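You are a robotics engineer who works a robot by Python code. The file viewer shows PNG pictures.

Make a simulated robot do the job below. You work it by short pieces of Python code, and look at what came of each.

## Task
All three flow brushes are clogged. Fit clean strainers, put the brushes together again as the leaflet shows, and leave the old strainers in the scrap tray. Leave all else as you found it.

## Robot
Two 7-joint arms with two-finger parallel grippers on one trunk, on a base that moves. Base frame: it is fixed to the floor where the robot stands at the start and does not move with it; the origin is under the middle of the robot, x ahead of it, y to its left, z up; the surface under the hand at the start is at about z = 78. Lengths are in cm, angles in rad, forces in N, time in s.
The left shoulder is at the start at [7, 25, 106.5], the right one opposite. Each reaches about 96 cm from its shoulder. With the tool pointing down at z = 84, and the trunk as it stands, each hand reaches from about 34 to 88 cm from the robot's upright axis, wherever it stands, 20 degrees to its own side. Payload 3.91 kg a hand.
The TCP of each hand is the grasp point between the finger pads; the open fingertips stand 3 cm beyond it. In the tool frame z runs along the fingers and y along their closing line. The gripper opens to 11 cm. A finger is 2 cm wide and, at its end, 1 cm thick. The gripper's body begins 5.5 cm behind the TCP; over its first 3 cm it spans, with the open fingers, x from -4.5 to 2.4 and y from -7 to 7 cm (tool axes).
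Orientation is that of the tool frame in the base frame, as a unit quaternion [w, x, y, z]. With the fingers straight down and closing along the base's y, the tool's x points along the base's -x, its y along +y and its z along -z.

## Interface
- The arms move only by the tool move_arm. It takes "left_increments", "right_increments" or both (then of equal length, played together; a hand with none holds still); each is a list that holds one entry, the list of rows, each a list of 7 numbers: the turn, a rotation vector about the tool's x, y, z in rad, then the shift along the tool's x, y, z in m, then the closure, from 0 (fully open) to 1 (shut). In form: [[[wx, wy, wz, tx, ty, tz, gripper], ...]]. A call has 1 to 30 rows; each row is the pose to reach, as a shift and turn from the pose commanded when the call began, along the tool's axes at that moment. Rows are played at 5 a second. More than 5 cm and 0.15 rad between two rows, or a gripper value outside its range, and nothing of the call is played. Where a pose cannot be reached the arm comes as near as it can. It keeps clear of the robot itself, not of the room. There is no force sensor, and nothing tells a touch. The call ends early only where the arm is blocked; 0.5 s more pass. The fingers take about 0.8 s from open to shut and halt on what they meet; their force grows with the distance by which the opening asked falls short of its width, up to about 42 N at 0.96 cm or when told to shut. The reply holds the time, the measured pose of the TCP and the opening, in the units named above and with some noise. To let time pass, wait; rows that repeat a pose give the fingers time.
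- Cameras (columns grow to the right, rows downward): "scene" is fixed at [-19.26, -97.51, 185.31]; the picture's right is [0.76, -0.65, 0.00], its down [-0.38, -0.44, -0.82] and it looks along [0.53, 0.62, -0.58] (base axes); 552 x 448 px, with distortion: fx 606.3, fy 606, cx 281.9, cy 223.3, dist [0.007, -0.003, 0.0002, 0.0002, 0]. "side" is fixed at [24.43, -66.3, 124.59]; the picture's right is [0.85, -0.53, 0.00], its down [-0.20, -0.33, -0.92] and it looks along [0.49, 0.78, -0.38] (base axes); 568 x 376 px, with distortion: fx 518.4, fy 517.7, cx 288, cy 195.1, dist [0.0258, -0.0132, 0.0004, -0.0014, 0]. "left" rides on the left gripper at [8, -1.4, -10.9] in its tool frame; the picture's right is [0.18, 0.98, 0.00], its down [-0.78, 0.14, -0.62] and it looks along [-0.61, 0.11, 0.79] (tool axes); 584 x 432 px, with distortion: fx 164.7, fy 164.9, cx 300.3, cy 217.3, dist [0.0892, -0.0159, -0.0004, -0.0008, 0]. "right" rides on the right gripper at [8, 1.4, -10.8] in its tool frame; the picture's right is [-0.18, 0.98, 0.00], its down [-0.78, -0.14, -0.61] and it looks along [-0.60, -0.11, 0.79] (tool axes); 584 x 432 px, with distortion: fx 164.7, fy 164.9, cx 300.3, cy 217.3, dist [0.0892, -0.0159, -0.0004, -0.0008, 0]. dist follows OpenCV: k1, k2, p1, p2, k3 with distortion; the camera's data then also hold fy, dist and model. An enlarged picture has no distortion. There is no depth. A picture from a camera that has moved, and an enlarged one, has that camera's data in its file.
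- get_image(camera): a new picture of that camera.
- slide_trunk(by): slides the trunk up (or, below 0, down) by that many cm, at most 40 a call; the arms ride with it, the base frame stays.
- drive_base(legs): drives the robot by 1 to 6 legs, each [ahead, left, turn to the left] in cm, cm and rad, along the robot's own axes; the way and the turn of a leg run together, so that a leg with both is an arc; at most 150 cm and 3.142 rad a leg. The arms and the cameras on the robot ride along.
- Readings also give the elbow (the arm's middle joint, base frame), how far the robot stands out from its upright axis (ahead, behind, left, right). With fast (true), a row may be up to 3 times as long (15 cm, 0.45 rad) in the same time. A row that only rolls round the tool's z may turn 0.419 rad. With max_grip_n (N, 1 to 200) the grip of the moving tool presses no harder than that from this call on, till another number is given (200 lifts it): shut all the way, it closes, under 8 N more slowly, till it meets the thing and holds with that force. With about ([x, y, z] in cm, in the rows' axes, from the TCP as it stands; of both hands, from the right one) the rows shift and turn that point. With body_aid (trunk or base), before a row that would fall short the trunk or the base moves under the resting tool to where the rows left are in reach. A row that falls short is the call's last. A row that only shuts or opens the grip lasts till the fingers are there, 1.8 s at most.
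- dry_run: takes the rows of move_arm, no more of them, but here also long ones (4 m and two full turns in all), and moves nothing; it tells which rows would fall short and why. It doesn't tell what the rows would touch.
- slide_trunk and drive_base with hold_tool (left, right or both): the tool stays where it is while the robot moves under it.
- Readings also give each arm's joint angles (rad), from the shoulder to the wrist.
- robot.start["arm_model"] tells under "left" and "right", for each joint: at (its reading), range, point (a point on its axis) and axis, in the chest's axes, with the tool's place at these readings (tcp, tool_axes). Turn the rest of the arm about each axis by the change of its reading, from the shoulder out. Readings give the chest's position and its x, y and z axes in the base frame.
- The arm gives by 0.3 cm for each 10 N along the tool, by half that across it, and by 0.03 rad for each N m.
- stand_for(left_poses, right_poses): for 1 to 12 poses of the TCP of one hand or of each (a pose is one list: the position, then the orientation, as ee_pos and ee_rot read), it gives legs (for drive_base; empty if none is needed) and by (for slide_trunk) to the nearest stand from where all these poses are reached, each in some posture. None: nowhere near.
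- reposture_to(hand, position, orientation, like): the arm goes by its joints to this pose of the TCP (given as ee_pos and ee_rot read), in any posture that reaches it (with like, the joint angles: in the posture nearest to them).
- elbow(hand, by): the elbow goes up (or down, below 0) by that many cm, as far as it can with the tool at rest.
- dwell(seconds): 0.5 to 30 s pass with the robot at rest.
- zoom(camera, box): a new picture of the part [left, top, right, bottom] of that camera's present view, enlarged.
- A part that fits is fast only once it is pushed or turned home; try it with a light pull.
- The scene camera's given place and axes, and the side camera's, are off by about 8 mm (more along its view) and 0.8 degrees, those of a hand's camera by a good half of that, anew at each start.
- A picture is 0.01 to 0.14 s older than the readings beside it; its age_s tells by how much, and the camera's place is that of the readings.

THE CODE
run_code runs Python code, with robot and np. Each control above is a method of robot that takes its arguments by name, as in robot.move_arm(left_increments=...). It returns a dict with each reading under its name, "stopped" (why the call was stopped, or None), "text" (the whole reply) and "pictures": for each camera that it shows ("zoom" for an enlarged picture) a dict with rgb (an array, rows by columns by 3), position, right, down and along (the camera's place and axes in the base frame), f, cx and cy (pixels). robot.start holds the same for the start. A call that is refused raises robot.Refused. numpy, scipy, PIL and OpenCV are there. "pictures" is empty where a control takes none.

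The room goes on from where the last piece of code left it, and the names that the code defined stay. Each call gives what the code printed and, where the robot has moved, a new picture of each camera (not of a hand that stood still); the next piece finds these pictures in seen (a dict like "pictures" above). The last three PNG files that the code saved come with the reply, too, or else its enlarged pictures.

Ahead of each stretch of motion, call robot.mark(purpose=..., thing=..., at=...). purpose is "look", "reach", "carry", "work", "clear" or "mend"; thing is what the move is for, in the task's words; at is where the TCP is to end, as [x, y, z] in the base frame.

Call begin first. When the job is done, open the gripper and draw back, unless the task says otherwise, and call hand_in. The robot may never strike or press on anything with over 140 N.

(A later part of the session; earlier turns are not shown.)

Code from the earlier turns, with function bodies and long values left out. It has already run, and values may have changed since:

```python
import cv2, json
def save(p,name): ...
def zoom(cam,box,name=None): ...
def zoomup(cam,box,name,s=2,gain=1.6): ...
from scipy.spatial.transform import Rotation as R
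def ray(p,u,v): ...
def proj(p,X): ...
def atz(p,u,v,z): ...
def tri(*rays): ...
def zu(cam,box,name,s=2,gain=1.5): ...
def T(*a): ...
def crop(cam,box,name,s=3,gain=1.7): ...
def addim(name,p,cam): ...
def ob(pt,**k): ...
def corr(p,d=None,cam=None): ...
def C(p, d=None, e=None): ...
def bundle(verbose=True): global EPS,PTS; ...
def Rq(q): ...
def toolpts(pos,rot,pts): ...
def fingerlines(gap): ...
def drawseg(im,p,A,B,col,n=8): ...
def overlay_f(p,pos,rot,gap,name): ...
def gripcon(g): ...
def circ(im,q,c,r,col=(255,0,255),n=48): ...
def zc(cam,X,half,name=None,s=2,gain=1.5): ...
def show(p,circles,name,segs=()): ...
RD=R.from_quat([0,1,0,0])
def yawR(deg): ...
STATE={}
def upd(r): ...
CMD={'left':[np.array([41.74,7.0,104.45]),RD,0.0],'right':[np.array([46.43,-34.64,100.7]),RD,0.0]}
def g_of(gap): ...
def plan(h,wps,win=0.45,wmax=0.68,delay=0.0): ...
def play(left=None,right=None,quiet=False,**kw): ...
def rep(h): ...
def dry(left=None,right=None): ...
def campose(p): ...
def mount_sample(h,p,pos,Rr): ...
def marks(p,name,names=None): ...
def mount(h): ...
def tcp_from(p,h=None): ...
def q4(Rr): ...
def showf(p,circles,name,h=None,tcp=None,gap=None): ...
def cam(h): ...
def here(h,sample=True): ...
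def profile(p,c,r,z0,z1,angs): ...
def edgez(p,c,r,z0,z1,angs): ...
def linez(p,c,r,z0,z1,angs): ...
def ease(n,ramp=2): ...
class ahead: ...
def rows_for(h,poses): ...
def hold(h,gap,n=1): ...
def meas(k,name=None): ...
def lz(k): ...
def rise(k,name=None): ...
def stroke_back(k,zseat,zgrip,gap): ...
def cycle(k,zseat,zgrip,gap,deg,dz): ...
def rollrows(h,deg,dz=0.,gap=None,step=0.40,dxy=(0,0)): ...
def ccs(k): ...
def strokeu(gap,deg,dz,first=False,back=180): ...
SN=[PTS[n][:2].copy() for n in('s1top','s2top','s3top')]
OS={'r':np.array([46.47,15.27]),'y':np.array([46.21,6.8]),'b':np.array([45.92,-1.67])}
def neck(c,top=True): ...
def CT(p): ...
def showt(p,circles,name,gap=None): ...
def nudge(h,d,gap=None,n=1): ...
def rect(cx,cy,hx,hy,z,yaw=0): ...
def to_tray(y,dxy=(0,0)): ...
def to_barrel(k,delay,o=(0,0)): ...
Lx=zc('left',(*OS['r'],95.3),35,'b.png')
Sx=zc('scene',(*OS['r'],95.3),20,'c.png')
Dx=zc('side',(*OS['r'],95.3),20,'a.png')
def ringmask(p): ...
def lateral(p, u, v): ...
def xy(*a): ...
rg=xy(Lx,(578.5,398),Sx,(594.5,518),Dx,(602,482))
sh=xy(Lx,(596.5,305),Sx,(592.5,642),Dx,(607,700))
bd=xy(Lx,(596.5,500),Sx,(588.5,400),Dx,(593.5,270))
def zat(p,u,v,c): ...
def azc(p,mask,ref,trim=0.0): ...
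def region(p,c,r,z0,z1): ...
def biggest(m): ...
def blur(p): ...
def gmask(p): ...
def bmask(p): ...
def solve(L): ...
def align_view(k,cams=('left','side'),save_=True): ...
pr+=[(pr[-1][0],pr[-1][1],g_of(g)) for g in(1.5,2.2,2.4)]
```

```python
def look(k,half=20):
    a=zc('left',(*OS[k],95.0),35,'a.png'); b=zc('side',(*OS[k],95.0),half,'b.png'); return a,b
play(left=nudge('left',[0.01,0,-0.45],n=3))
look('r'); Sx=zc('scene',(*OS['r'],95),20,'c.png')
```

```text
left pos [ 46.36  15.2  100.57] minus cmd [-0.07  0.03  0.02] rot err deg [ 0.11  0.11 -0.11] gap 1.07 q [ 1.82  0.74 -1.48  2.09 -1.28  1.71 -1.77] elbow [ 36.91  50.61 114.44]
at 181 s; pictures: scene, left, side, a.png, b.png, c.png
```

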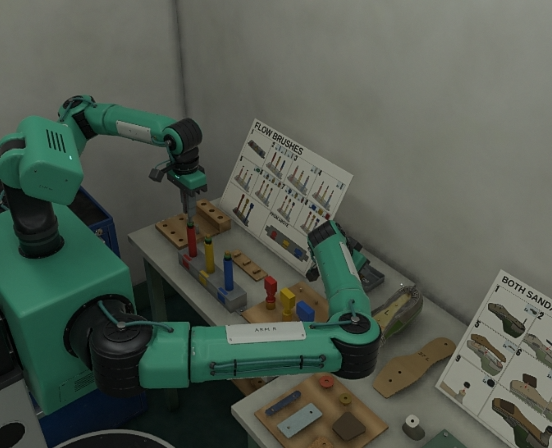

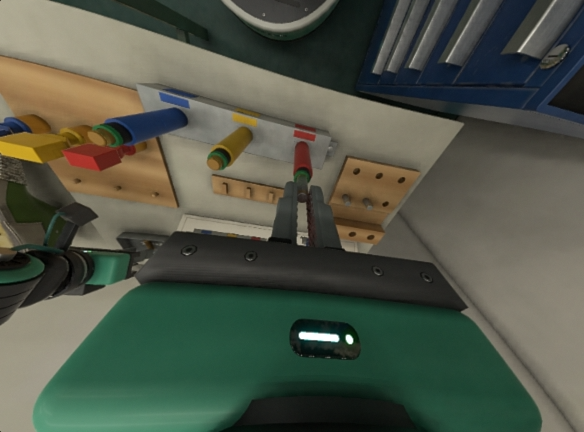

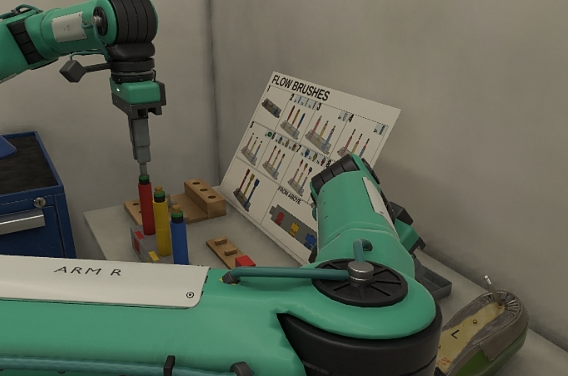

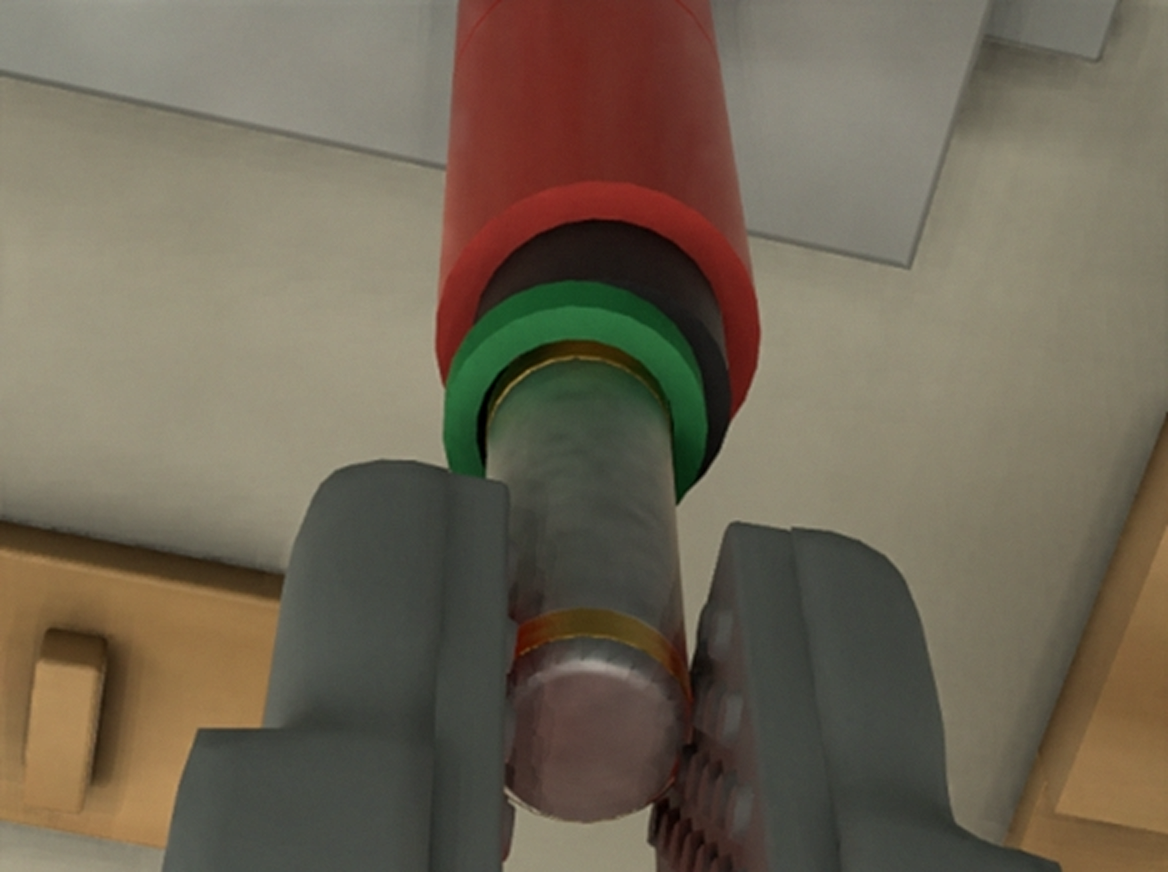

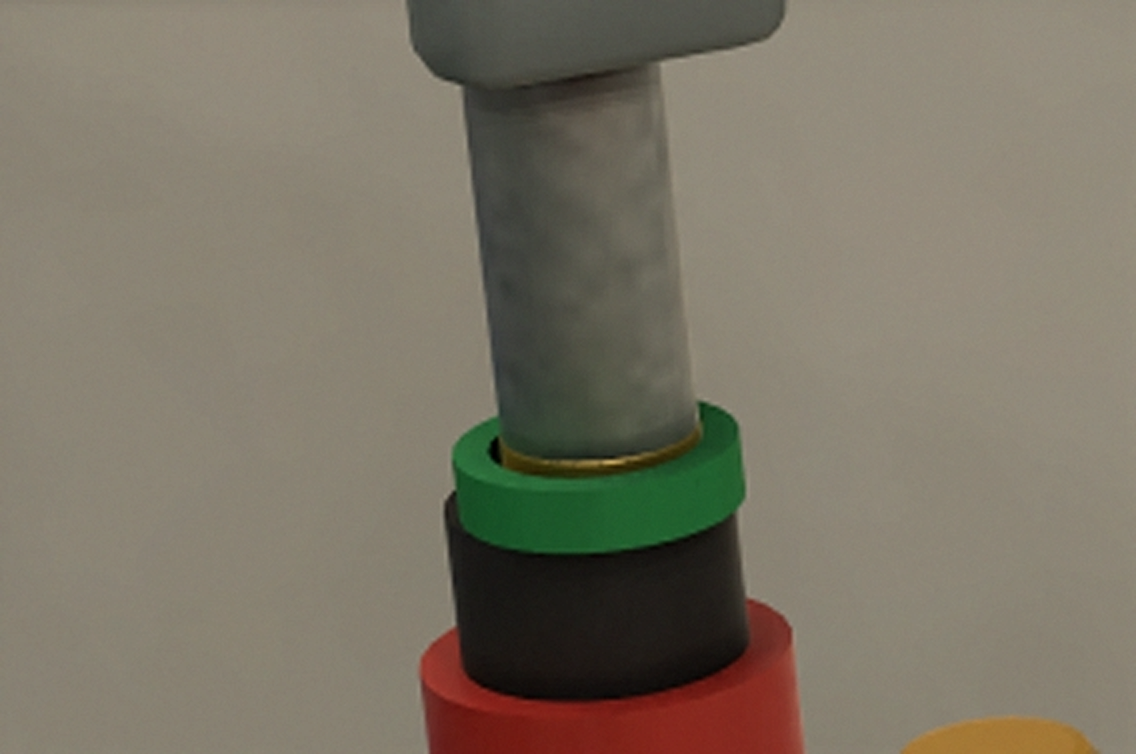

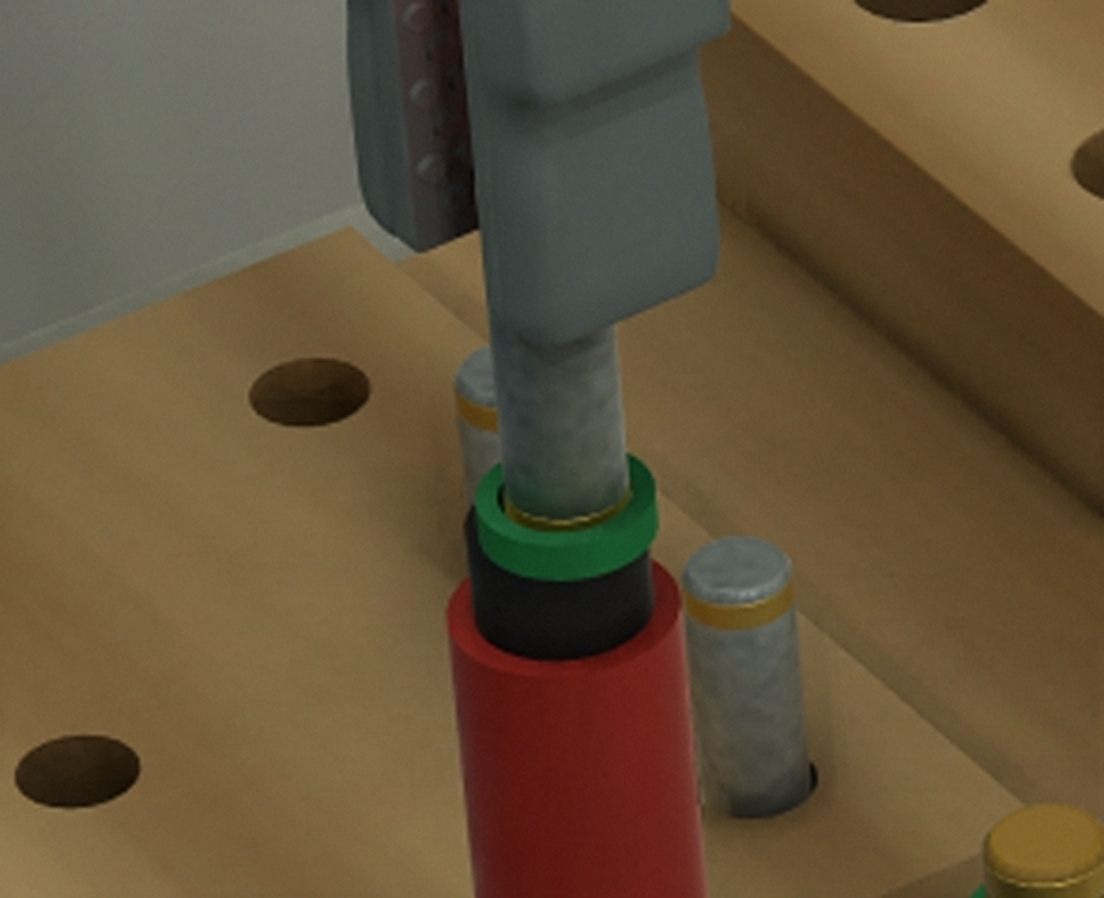

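```python
La,Da=look('r')
d=xy(La,(598,335),Da,(607,655))[0]-xy(La,(580,430),Da,(599.5,435))[0]
with np.printoptions(precision=3): print(d)
rows=nudge('left',[*d,0],n=2); rows+=[(rows[-1][0]+[0,0,-z],rows[-1][1],1.0) for z in(0,0.1,0.25,0.45)]
play(left=rows)
look('r'); Sx=zc('scene',(*OS['r'],95),20,'c.png')
```

```text
[-0.069  0.129]
left pos [ 46.18  15.37 100.29] minus cmd [-0.18  0.07  0.19] rot err deg [ 0.11  0.11 -0.11] gap 1.07 q [ 1.81  0.75 -1.48  2.1  -1.29  1.7  -1.77] elbow [ 36.74  50.83 113.74]
at 182 s; pictures: scene, left, side, a.png, b.png, c.png
```

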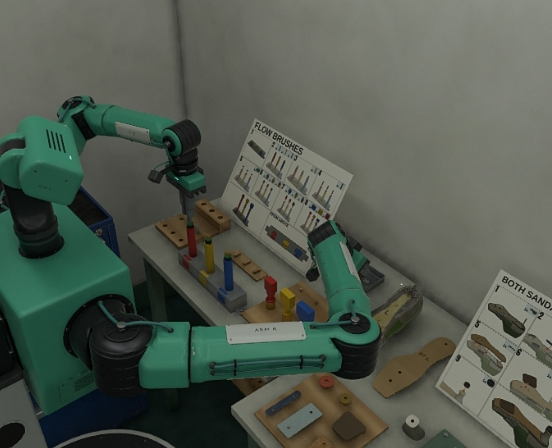

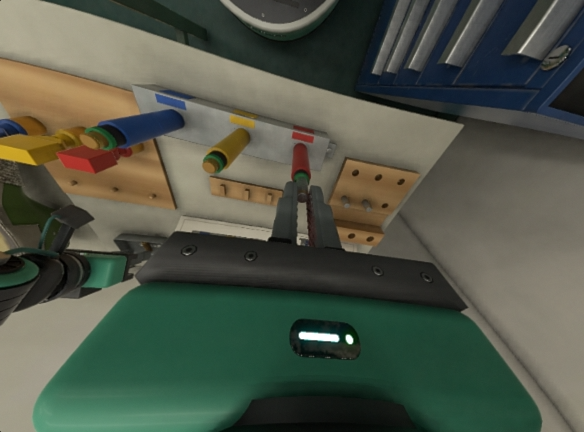

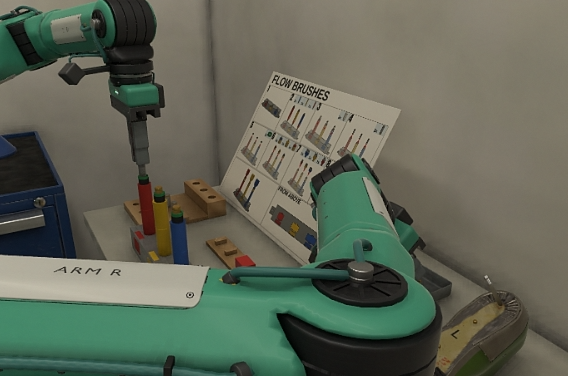

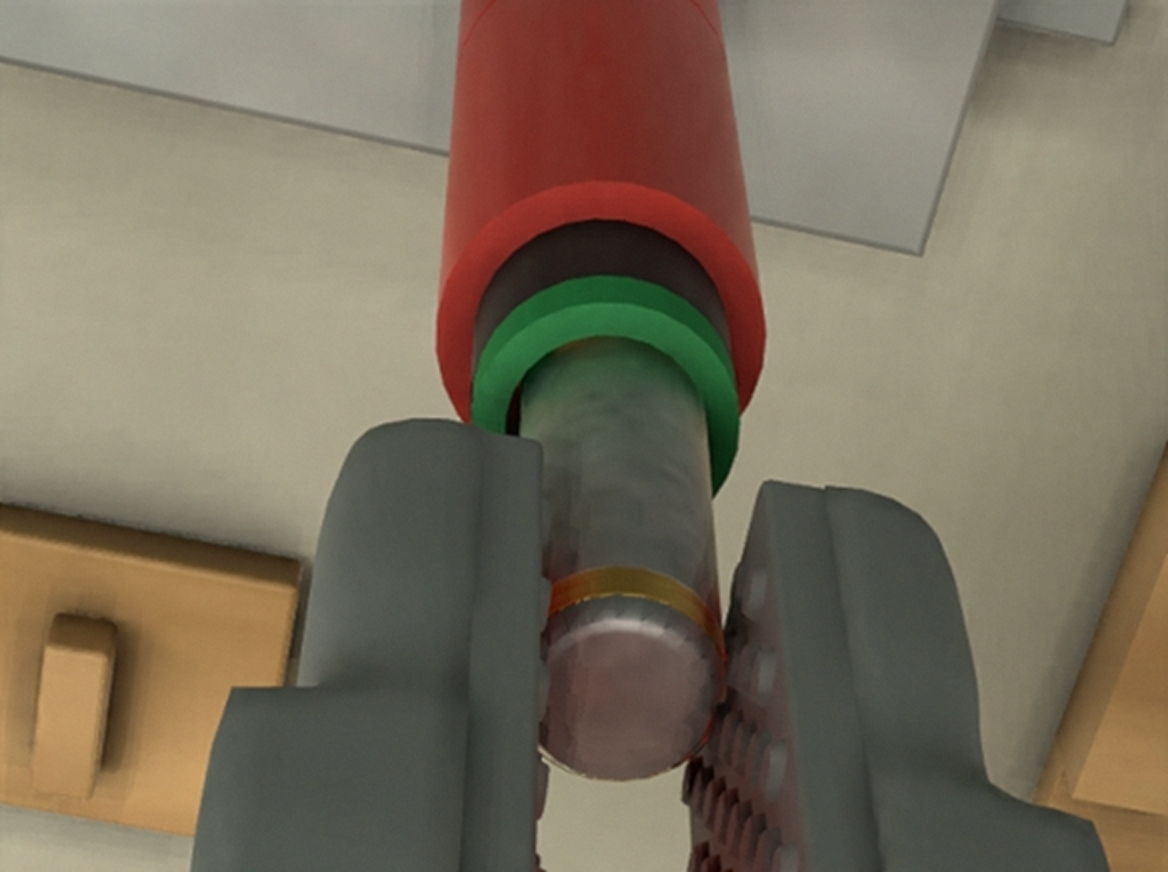

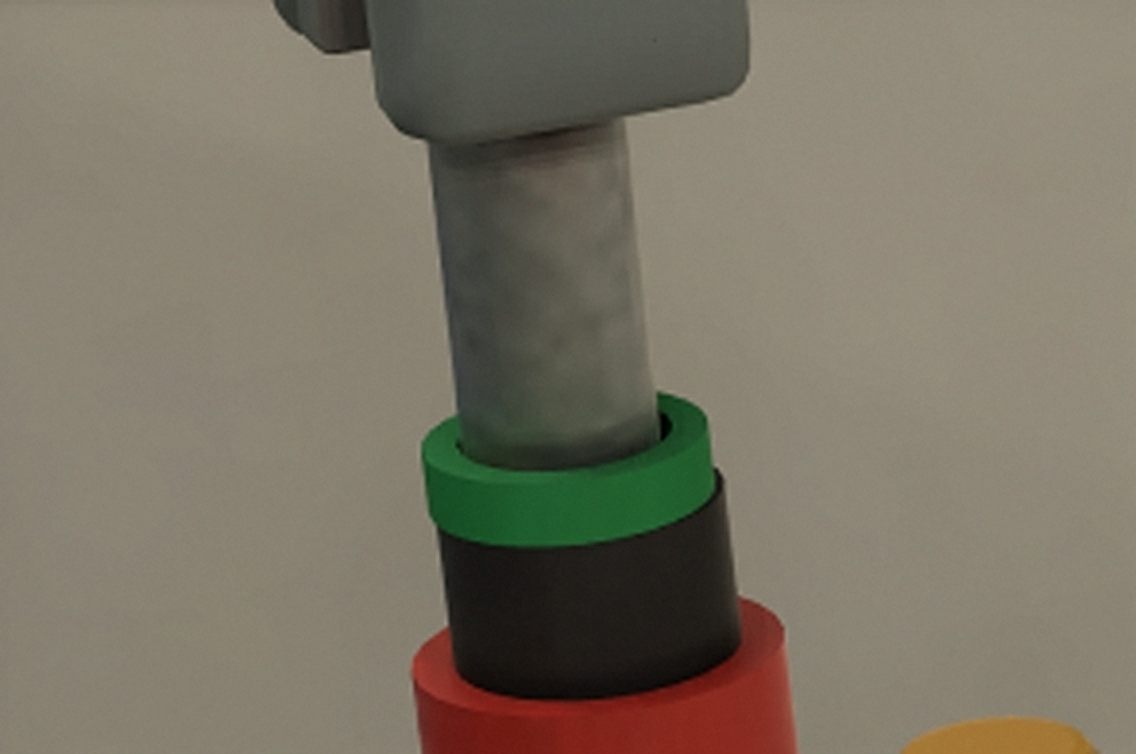

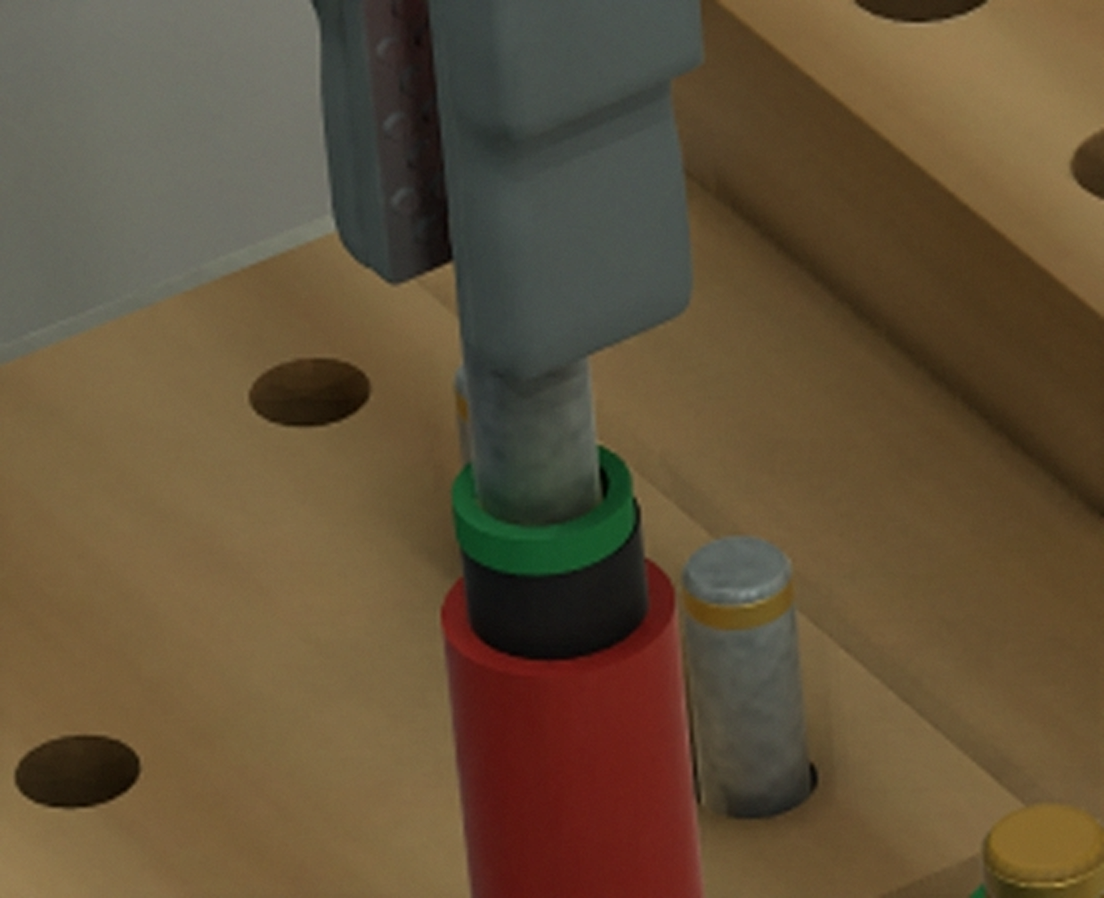

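```python
c=CMD['left'][0][:2]+[0.08,-0.05]
play(left=plan('left',[((*c,99.7),None,None,1.5),((*c,97.8),None,None,2)],win=0.3))
here('left')
look('r'); Sx=zc('scene',(*OS['r'],95),20,'c.png')
```

```text
left pos [46.38 15.31 98.05] minus cmd [-0.06  0.06  0.25] rot err deg [ 0.11  0.11 -0.11] gap 1.07 q [ 1.79  0.76 -1.51  2.11 -1.33  1.66 -1.77] elbow [ 36.55  50.9  113.28]
left cam tcp [46.44 15.34 97.8 ] minus cmd [-0.    0.09 -0.  ] rot err [0.1  0.05 0.01] gap 1.07
at 184 s; pictures: scene, left, side, a.png, b.png, c.png
```

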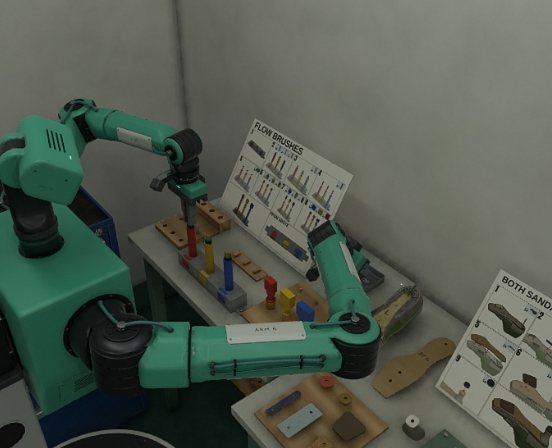

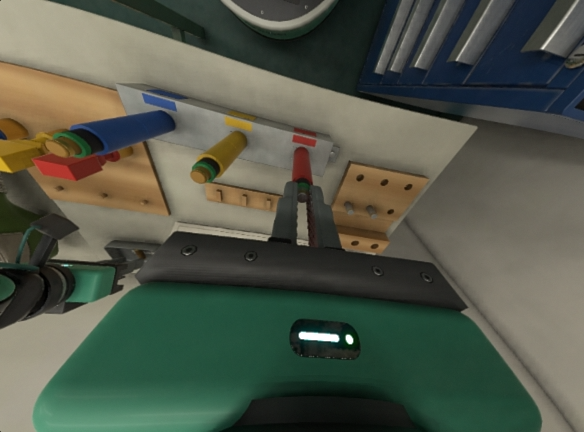

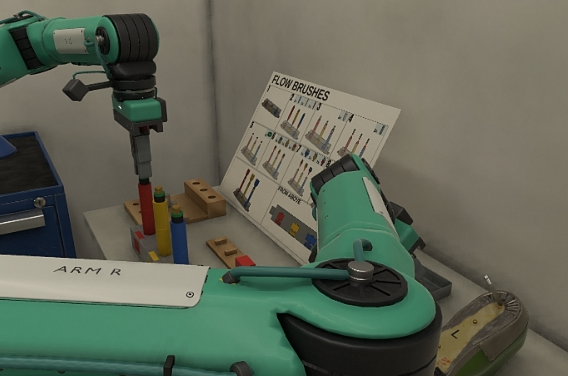

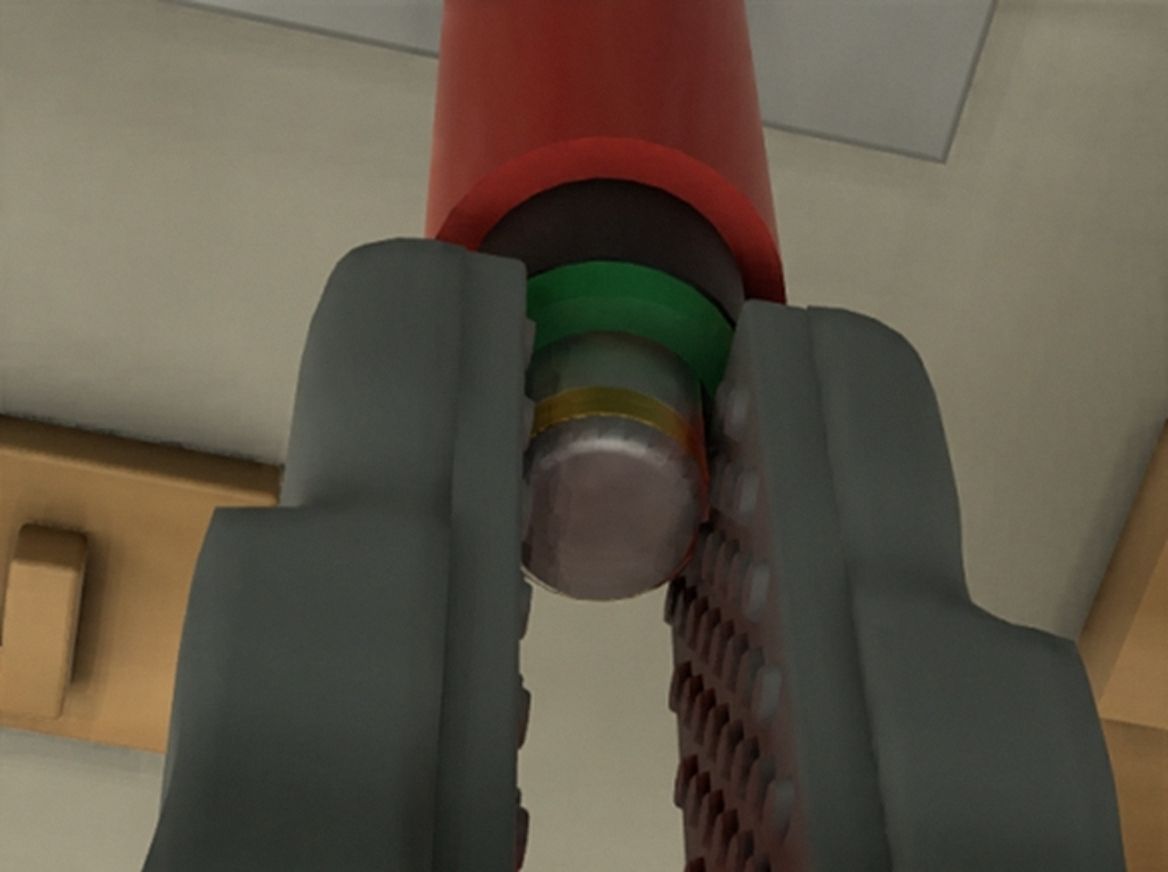

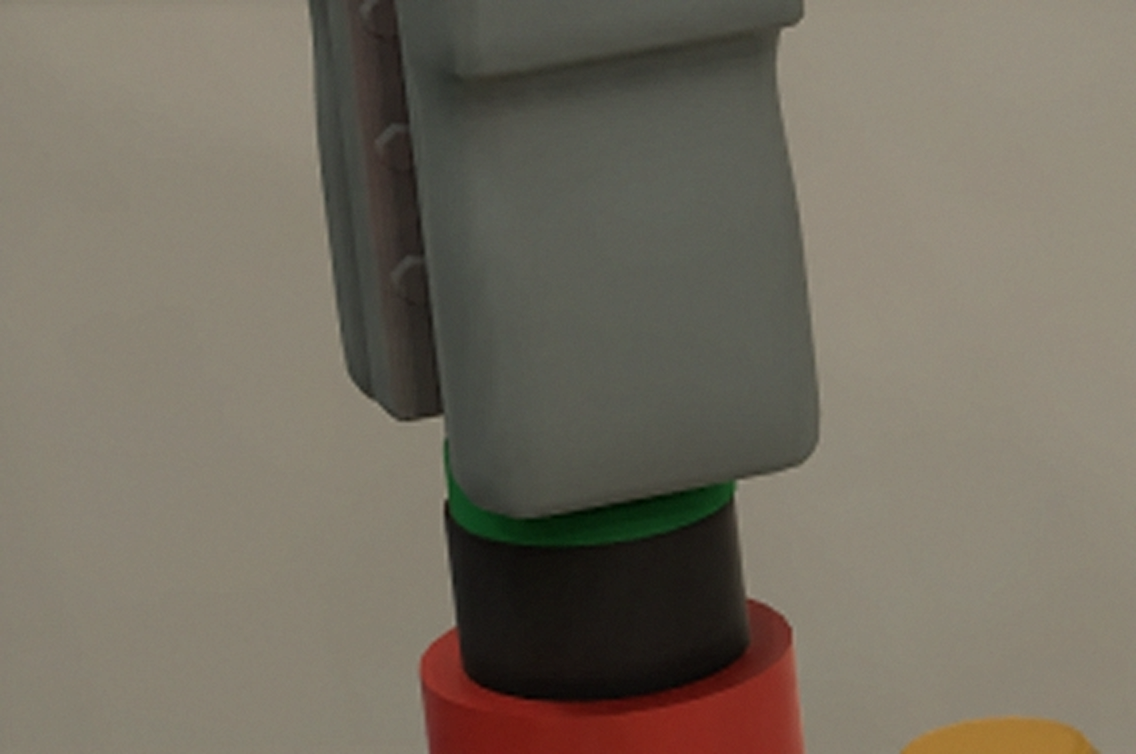

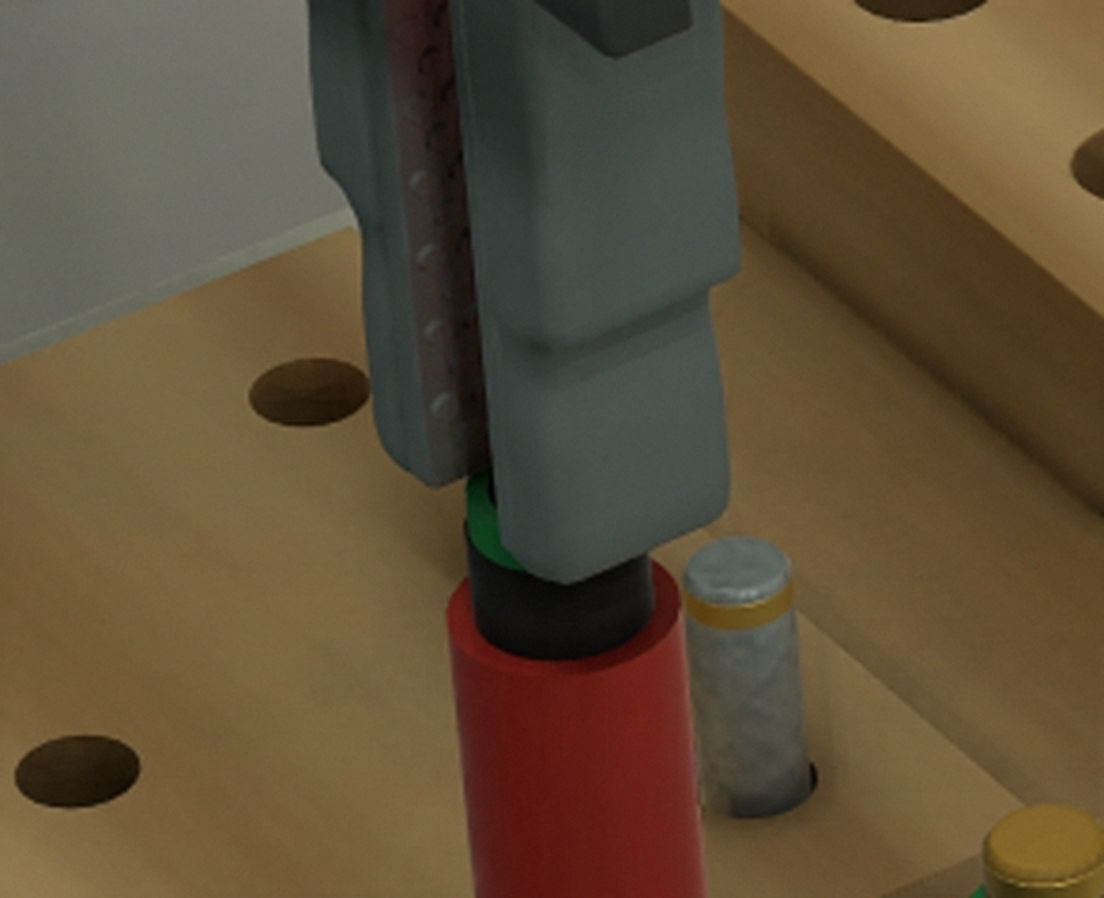

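```python
def let_go_left():
    rows=nudge('left',[0,0,-0.13],n=1); rows+=[rows[-1]]; rows+=[(rows[-1][0]+[0,0,0.1],rows[-1][1],g_of(g)) for g in(1.4,2.0,2.4)]
    play(left=rows,quiet=True)
def to_clean(i,o=(-0.04,0.1)):
    s=CMD['left'][0]; c=SN[i]+o
    return plan('left',[((*s[:2],100.8),None,None,7),((c[0]-3,max(c[1]-3.5,24.5),98.5),None,None,18),((*c,91),None,None,16),((*c,87.8),None,None,7),((*c,86.42),None,None,3)],win=0.4)
def to_old(k,o,delay=0.):
    s=CMD['right'][0]; c=OS[k]+o
    return plan('right',[((73.3,s[1],90),None,None,10),((65,-18.5,97),R.from_euler('y',-25,degrees=True)*RD,None,20),((54,min(c[1]-6,-4),102.3),RD,None,20),((*c,102.3),None,None,18),((*c,99.2),None,None,7),((*c,98.0),None,None,3)],win=0.4,delay=delay)
let_go_left()
robot.mark(purpose='reach',thing='old strainer of the yellow brush (left hand: the next clean strainer)',at=[*OS['y'],97.9])
pl=to_clean(1); pr=to_old('y',(0.08,-0.05))
print(np.round([np.linalg.norm(a[0]-b[0]) for a,b in zip(pl,pr)],0)); dry(pl,pr)
play(pl,pr)
ar=here('right'); al=here('left')
Rx=zc('right',(*OS['y'],95),35,'a.png'); Lx=zc('left',(*SN[1],83.5),35,'b.png')
Sx=zc('scene',(46.3,12,95),25,'c.png')
```

```text
[45. 45. 44. 44. 44. 44. 44. 42. 40. 39. 37. 35. 33. 31. 30. 29.]
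20 rows: every row is in reach
left pos [54.87 30.64 86.71] minus cmd [-0.04  0.06  0.29] rot err deg [ 0.    0.11 -0.11] gap 2.44 q [ 1.59  1.02 -1.62  1.91 -1.57  1.54 -2.25] elbow [ 29.71  58.11 107.  ]
right pos [46.14  6.77 98.16] minus cmd [-0.15  0.02  0.16] rot err deg [0. 0. 0.] gap 2.36 q [ 1.74  0.18 -1.46  1.8  -1.38  1.67 -1.5 ] elbow [ 45.98 -30.21 113.46]
right cam tcp [46.1   6.63 98.11] minus cmd [-0.19 -0.12  0.11] rot err [-0.07 -0.02  0.  ] gap 2.36
left cam tcp [54.91 30.53 86.44] minus cmd [ 0.   -0.05  0.02] rot err [-0.07  0.1  -0.04] gap 2.44
at 191 s; pictures: scene, right, left, side, a.png, b.png, c.png
```

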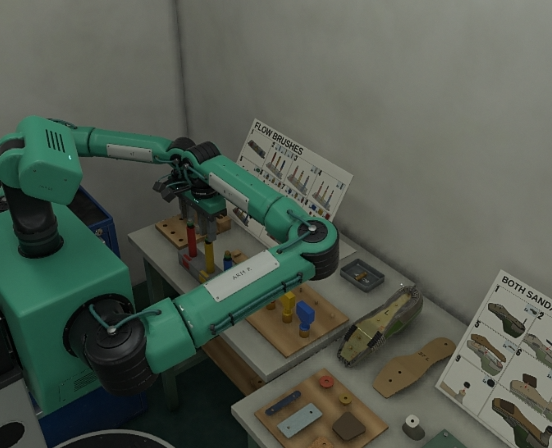

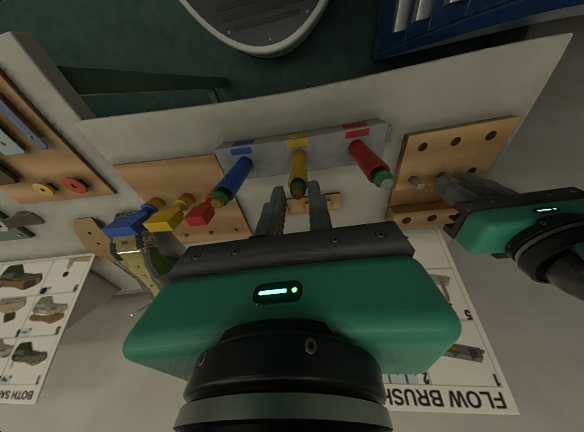

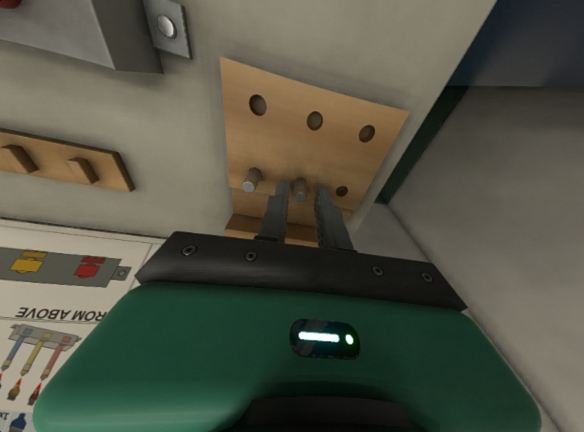

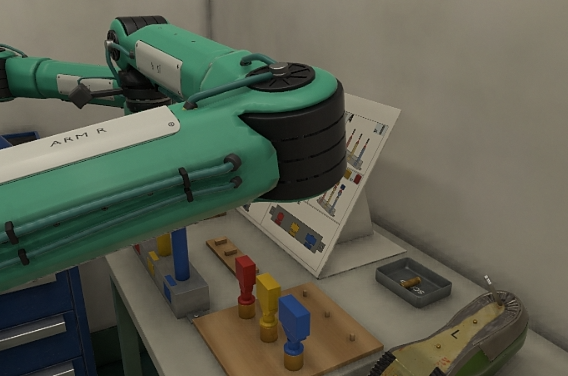

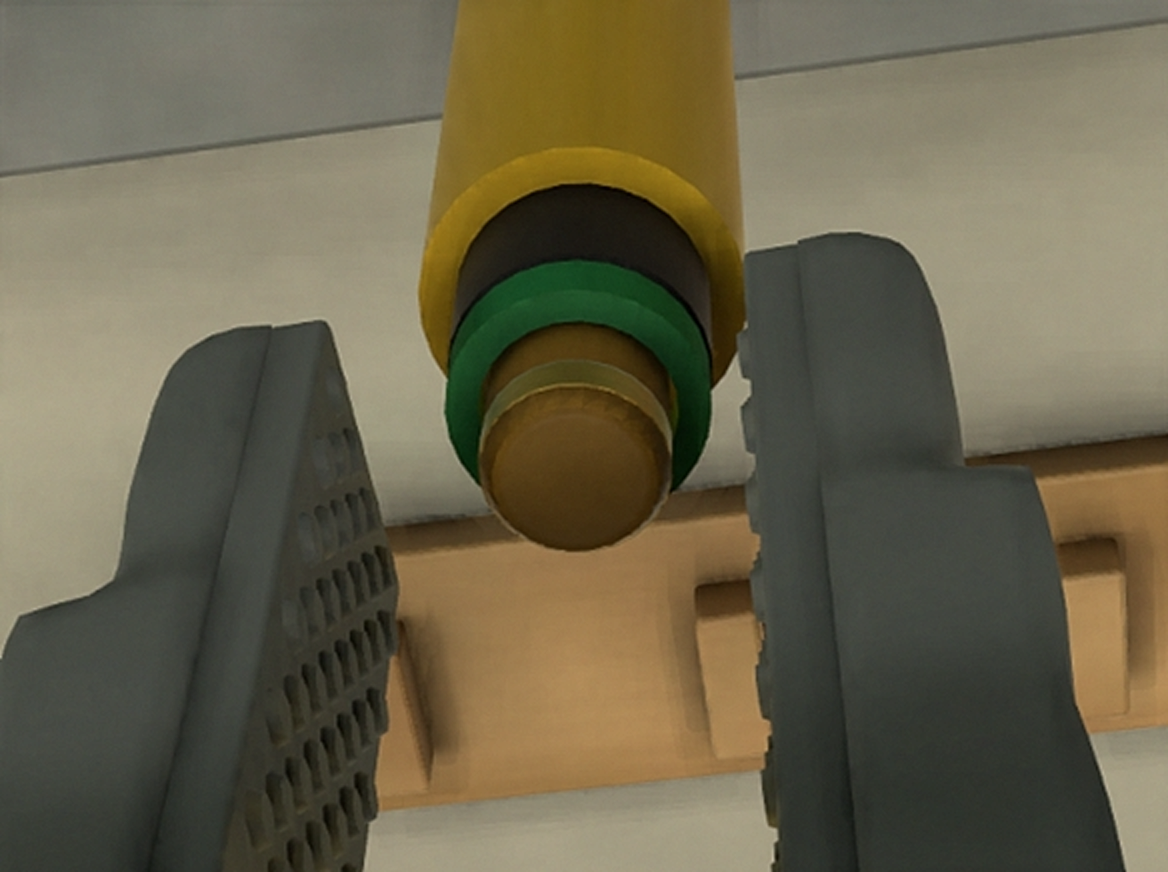

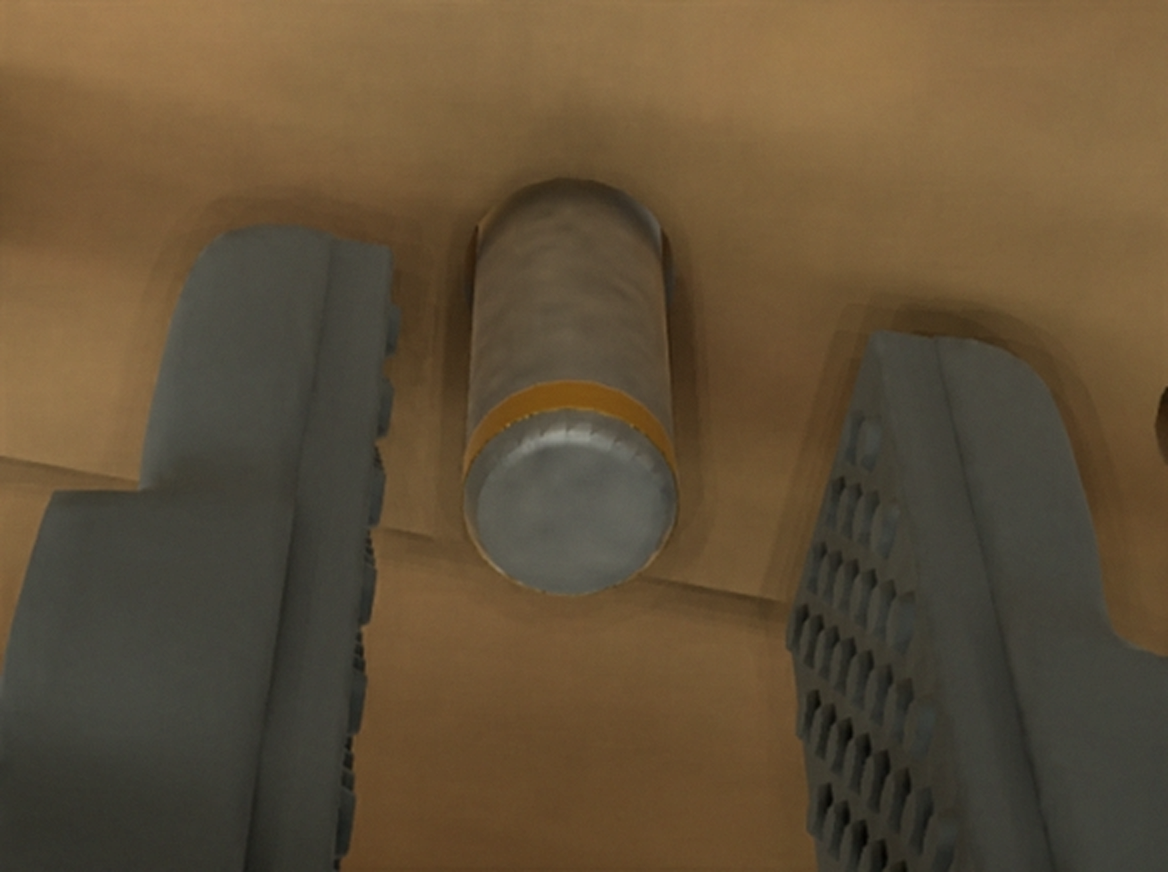

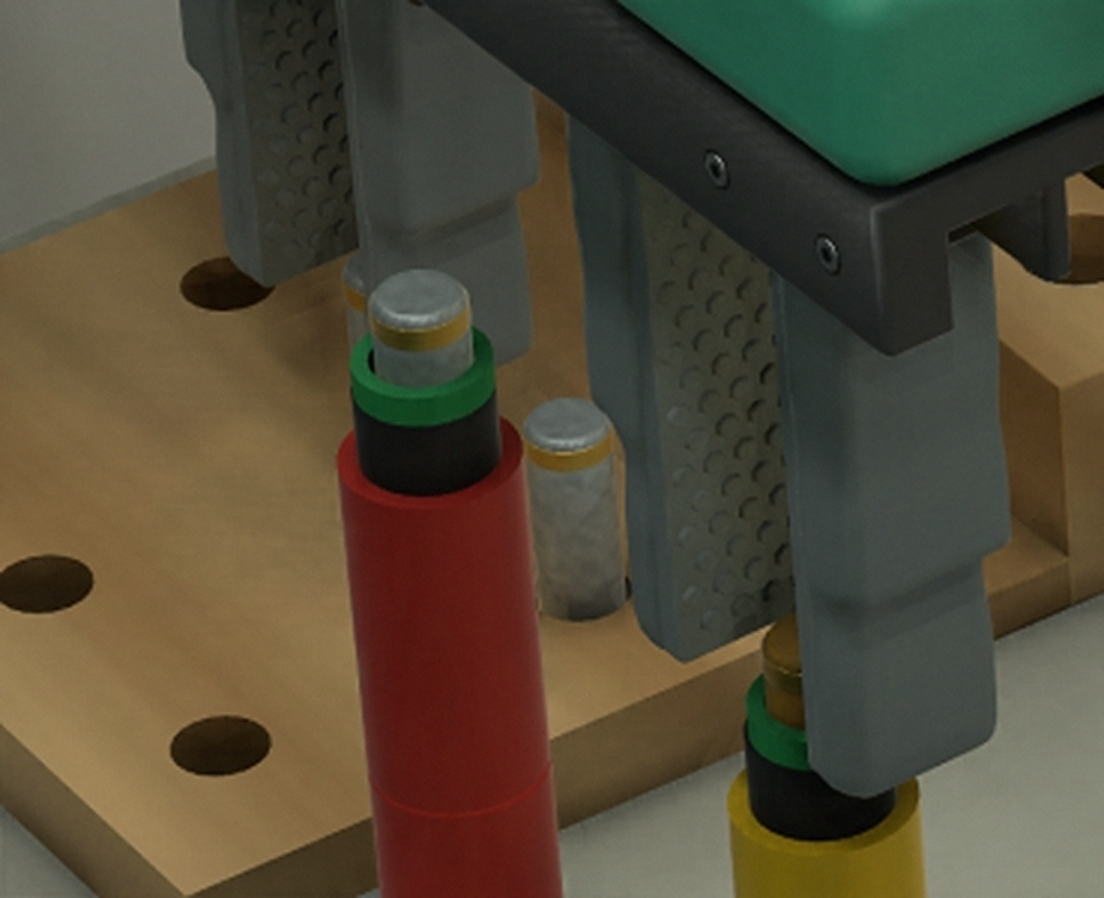

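```python
print('red new top z',zat(Sx,419,296,OS['r']))
tr=atz(CT(Rx),575,473,2.6); tl=atz(CT(Lx),571,504,2.45); print(tr,tl)
play(left=nudge('left',[-tl[0]*0.5,tl[1]*0.8,-0.1],1.9),right=nudge('right',[-tr[0]*0.5,(tr[1]-0.015)*0.8,-0.15],1.9),quiet=True)
play(left=hold('left',0),right=hold('right',0),max_grip_n=15)
robot.mark(purpose='work',thing='draw the old strainer out of the yellow barrel, and a clean one out of the holder',at=[*OS['y'],102.5])
play(left=plan('left',[(CMD['left'][0]+[0,0,2.4],None,None,3)],win=0.3),right=plan('right',[(CMD['right'][0]+[0,0,2.2],None,None,2.5)],win=0.3))
Rx=zc('right',(*OS['y'],95),35,'a.png')
Lx=zc('left',(*SN[1],83.5),35,'b.png')
Sx=zc('scene',(*OS['y'],95),20,'c.png')
```

```text
red new top z 95.57244203105833
[-0.1   0.07  2.6 ] [-0.07 -0.14  2.45]
left pos [54.88 30.63 86.46] minus cmd [-0.07  0.16  0.14] rot err deg [-0.23  0.23 -0.11] gap 1.04 q [ 1.59  1.02 -1.62  1.91 -1.57  1.54 -2.25] elbow [ 29.96  57.94 107.  ]
right pos [46.03  6.83 97.99] minus cmd [-0.31  0.03  0.14] rot err deg [-0.23  0.    0.23] gap 1.04 q [ 1.74  0.18 -1.46  1.8  -1.38  1.67 -1.51] elbow [ 46.28 -30.24 113.52]
left pos [54.91 30.57 89.07] minus cmd [-0.04  0.1   0.35] rot err deg [-0.11  0.23 -0.11] gap 1.03 q [ 1.62  1.02 -1.59  1.91 -1.54  1.58 -2.25] elbow [ 29.75  57.8  107.68]
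right pos [ 46.22   6.93 100.18] minus cmd [-0.12  0.13  0.13] rot err deg [-0.23  0.    0.23] gap 1.04 q [ 1.77  0.17 -1.44  1.77 -1.35  1.7  -1.51] elbow [ 45.71 -30.03 114.63]
at 194 s; pictures: scene, right, left, side, a.png, b.png, c.png
```

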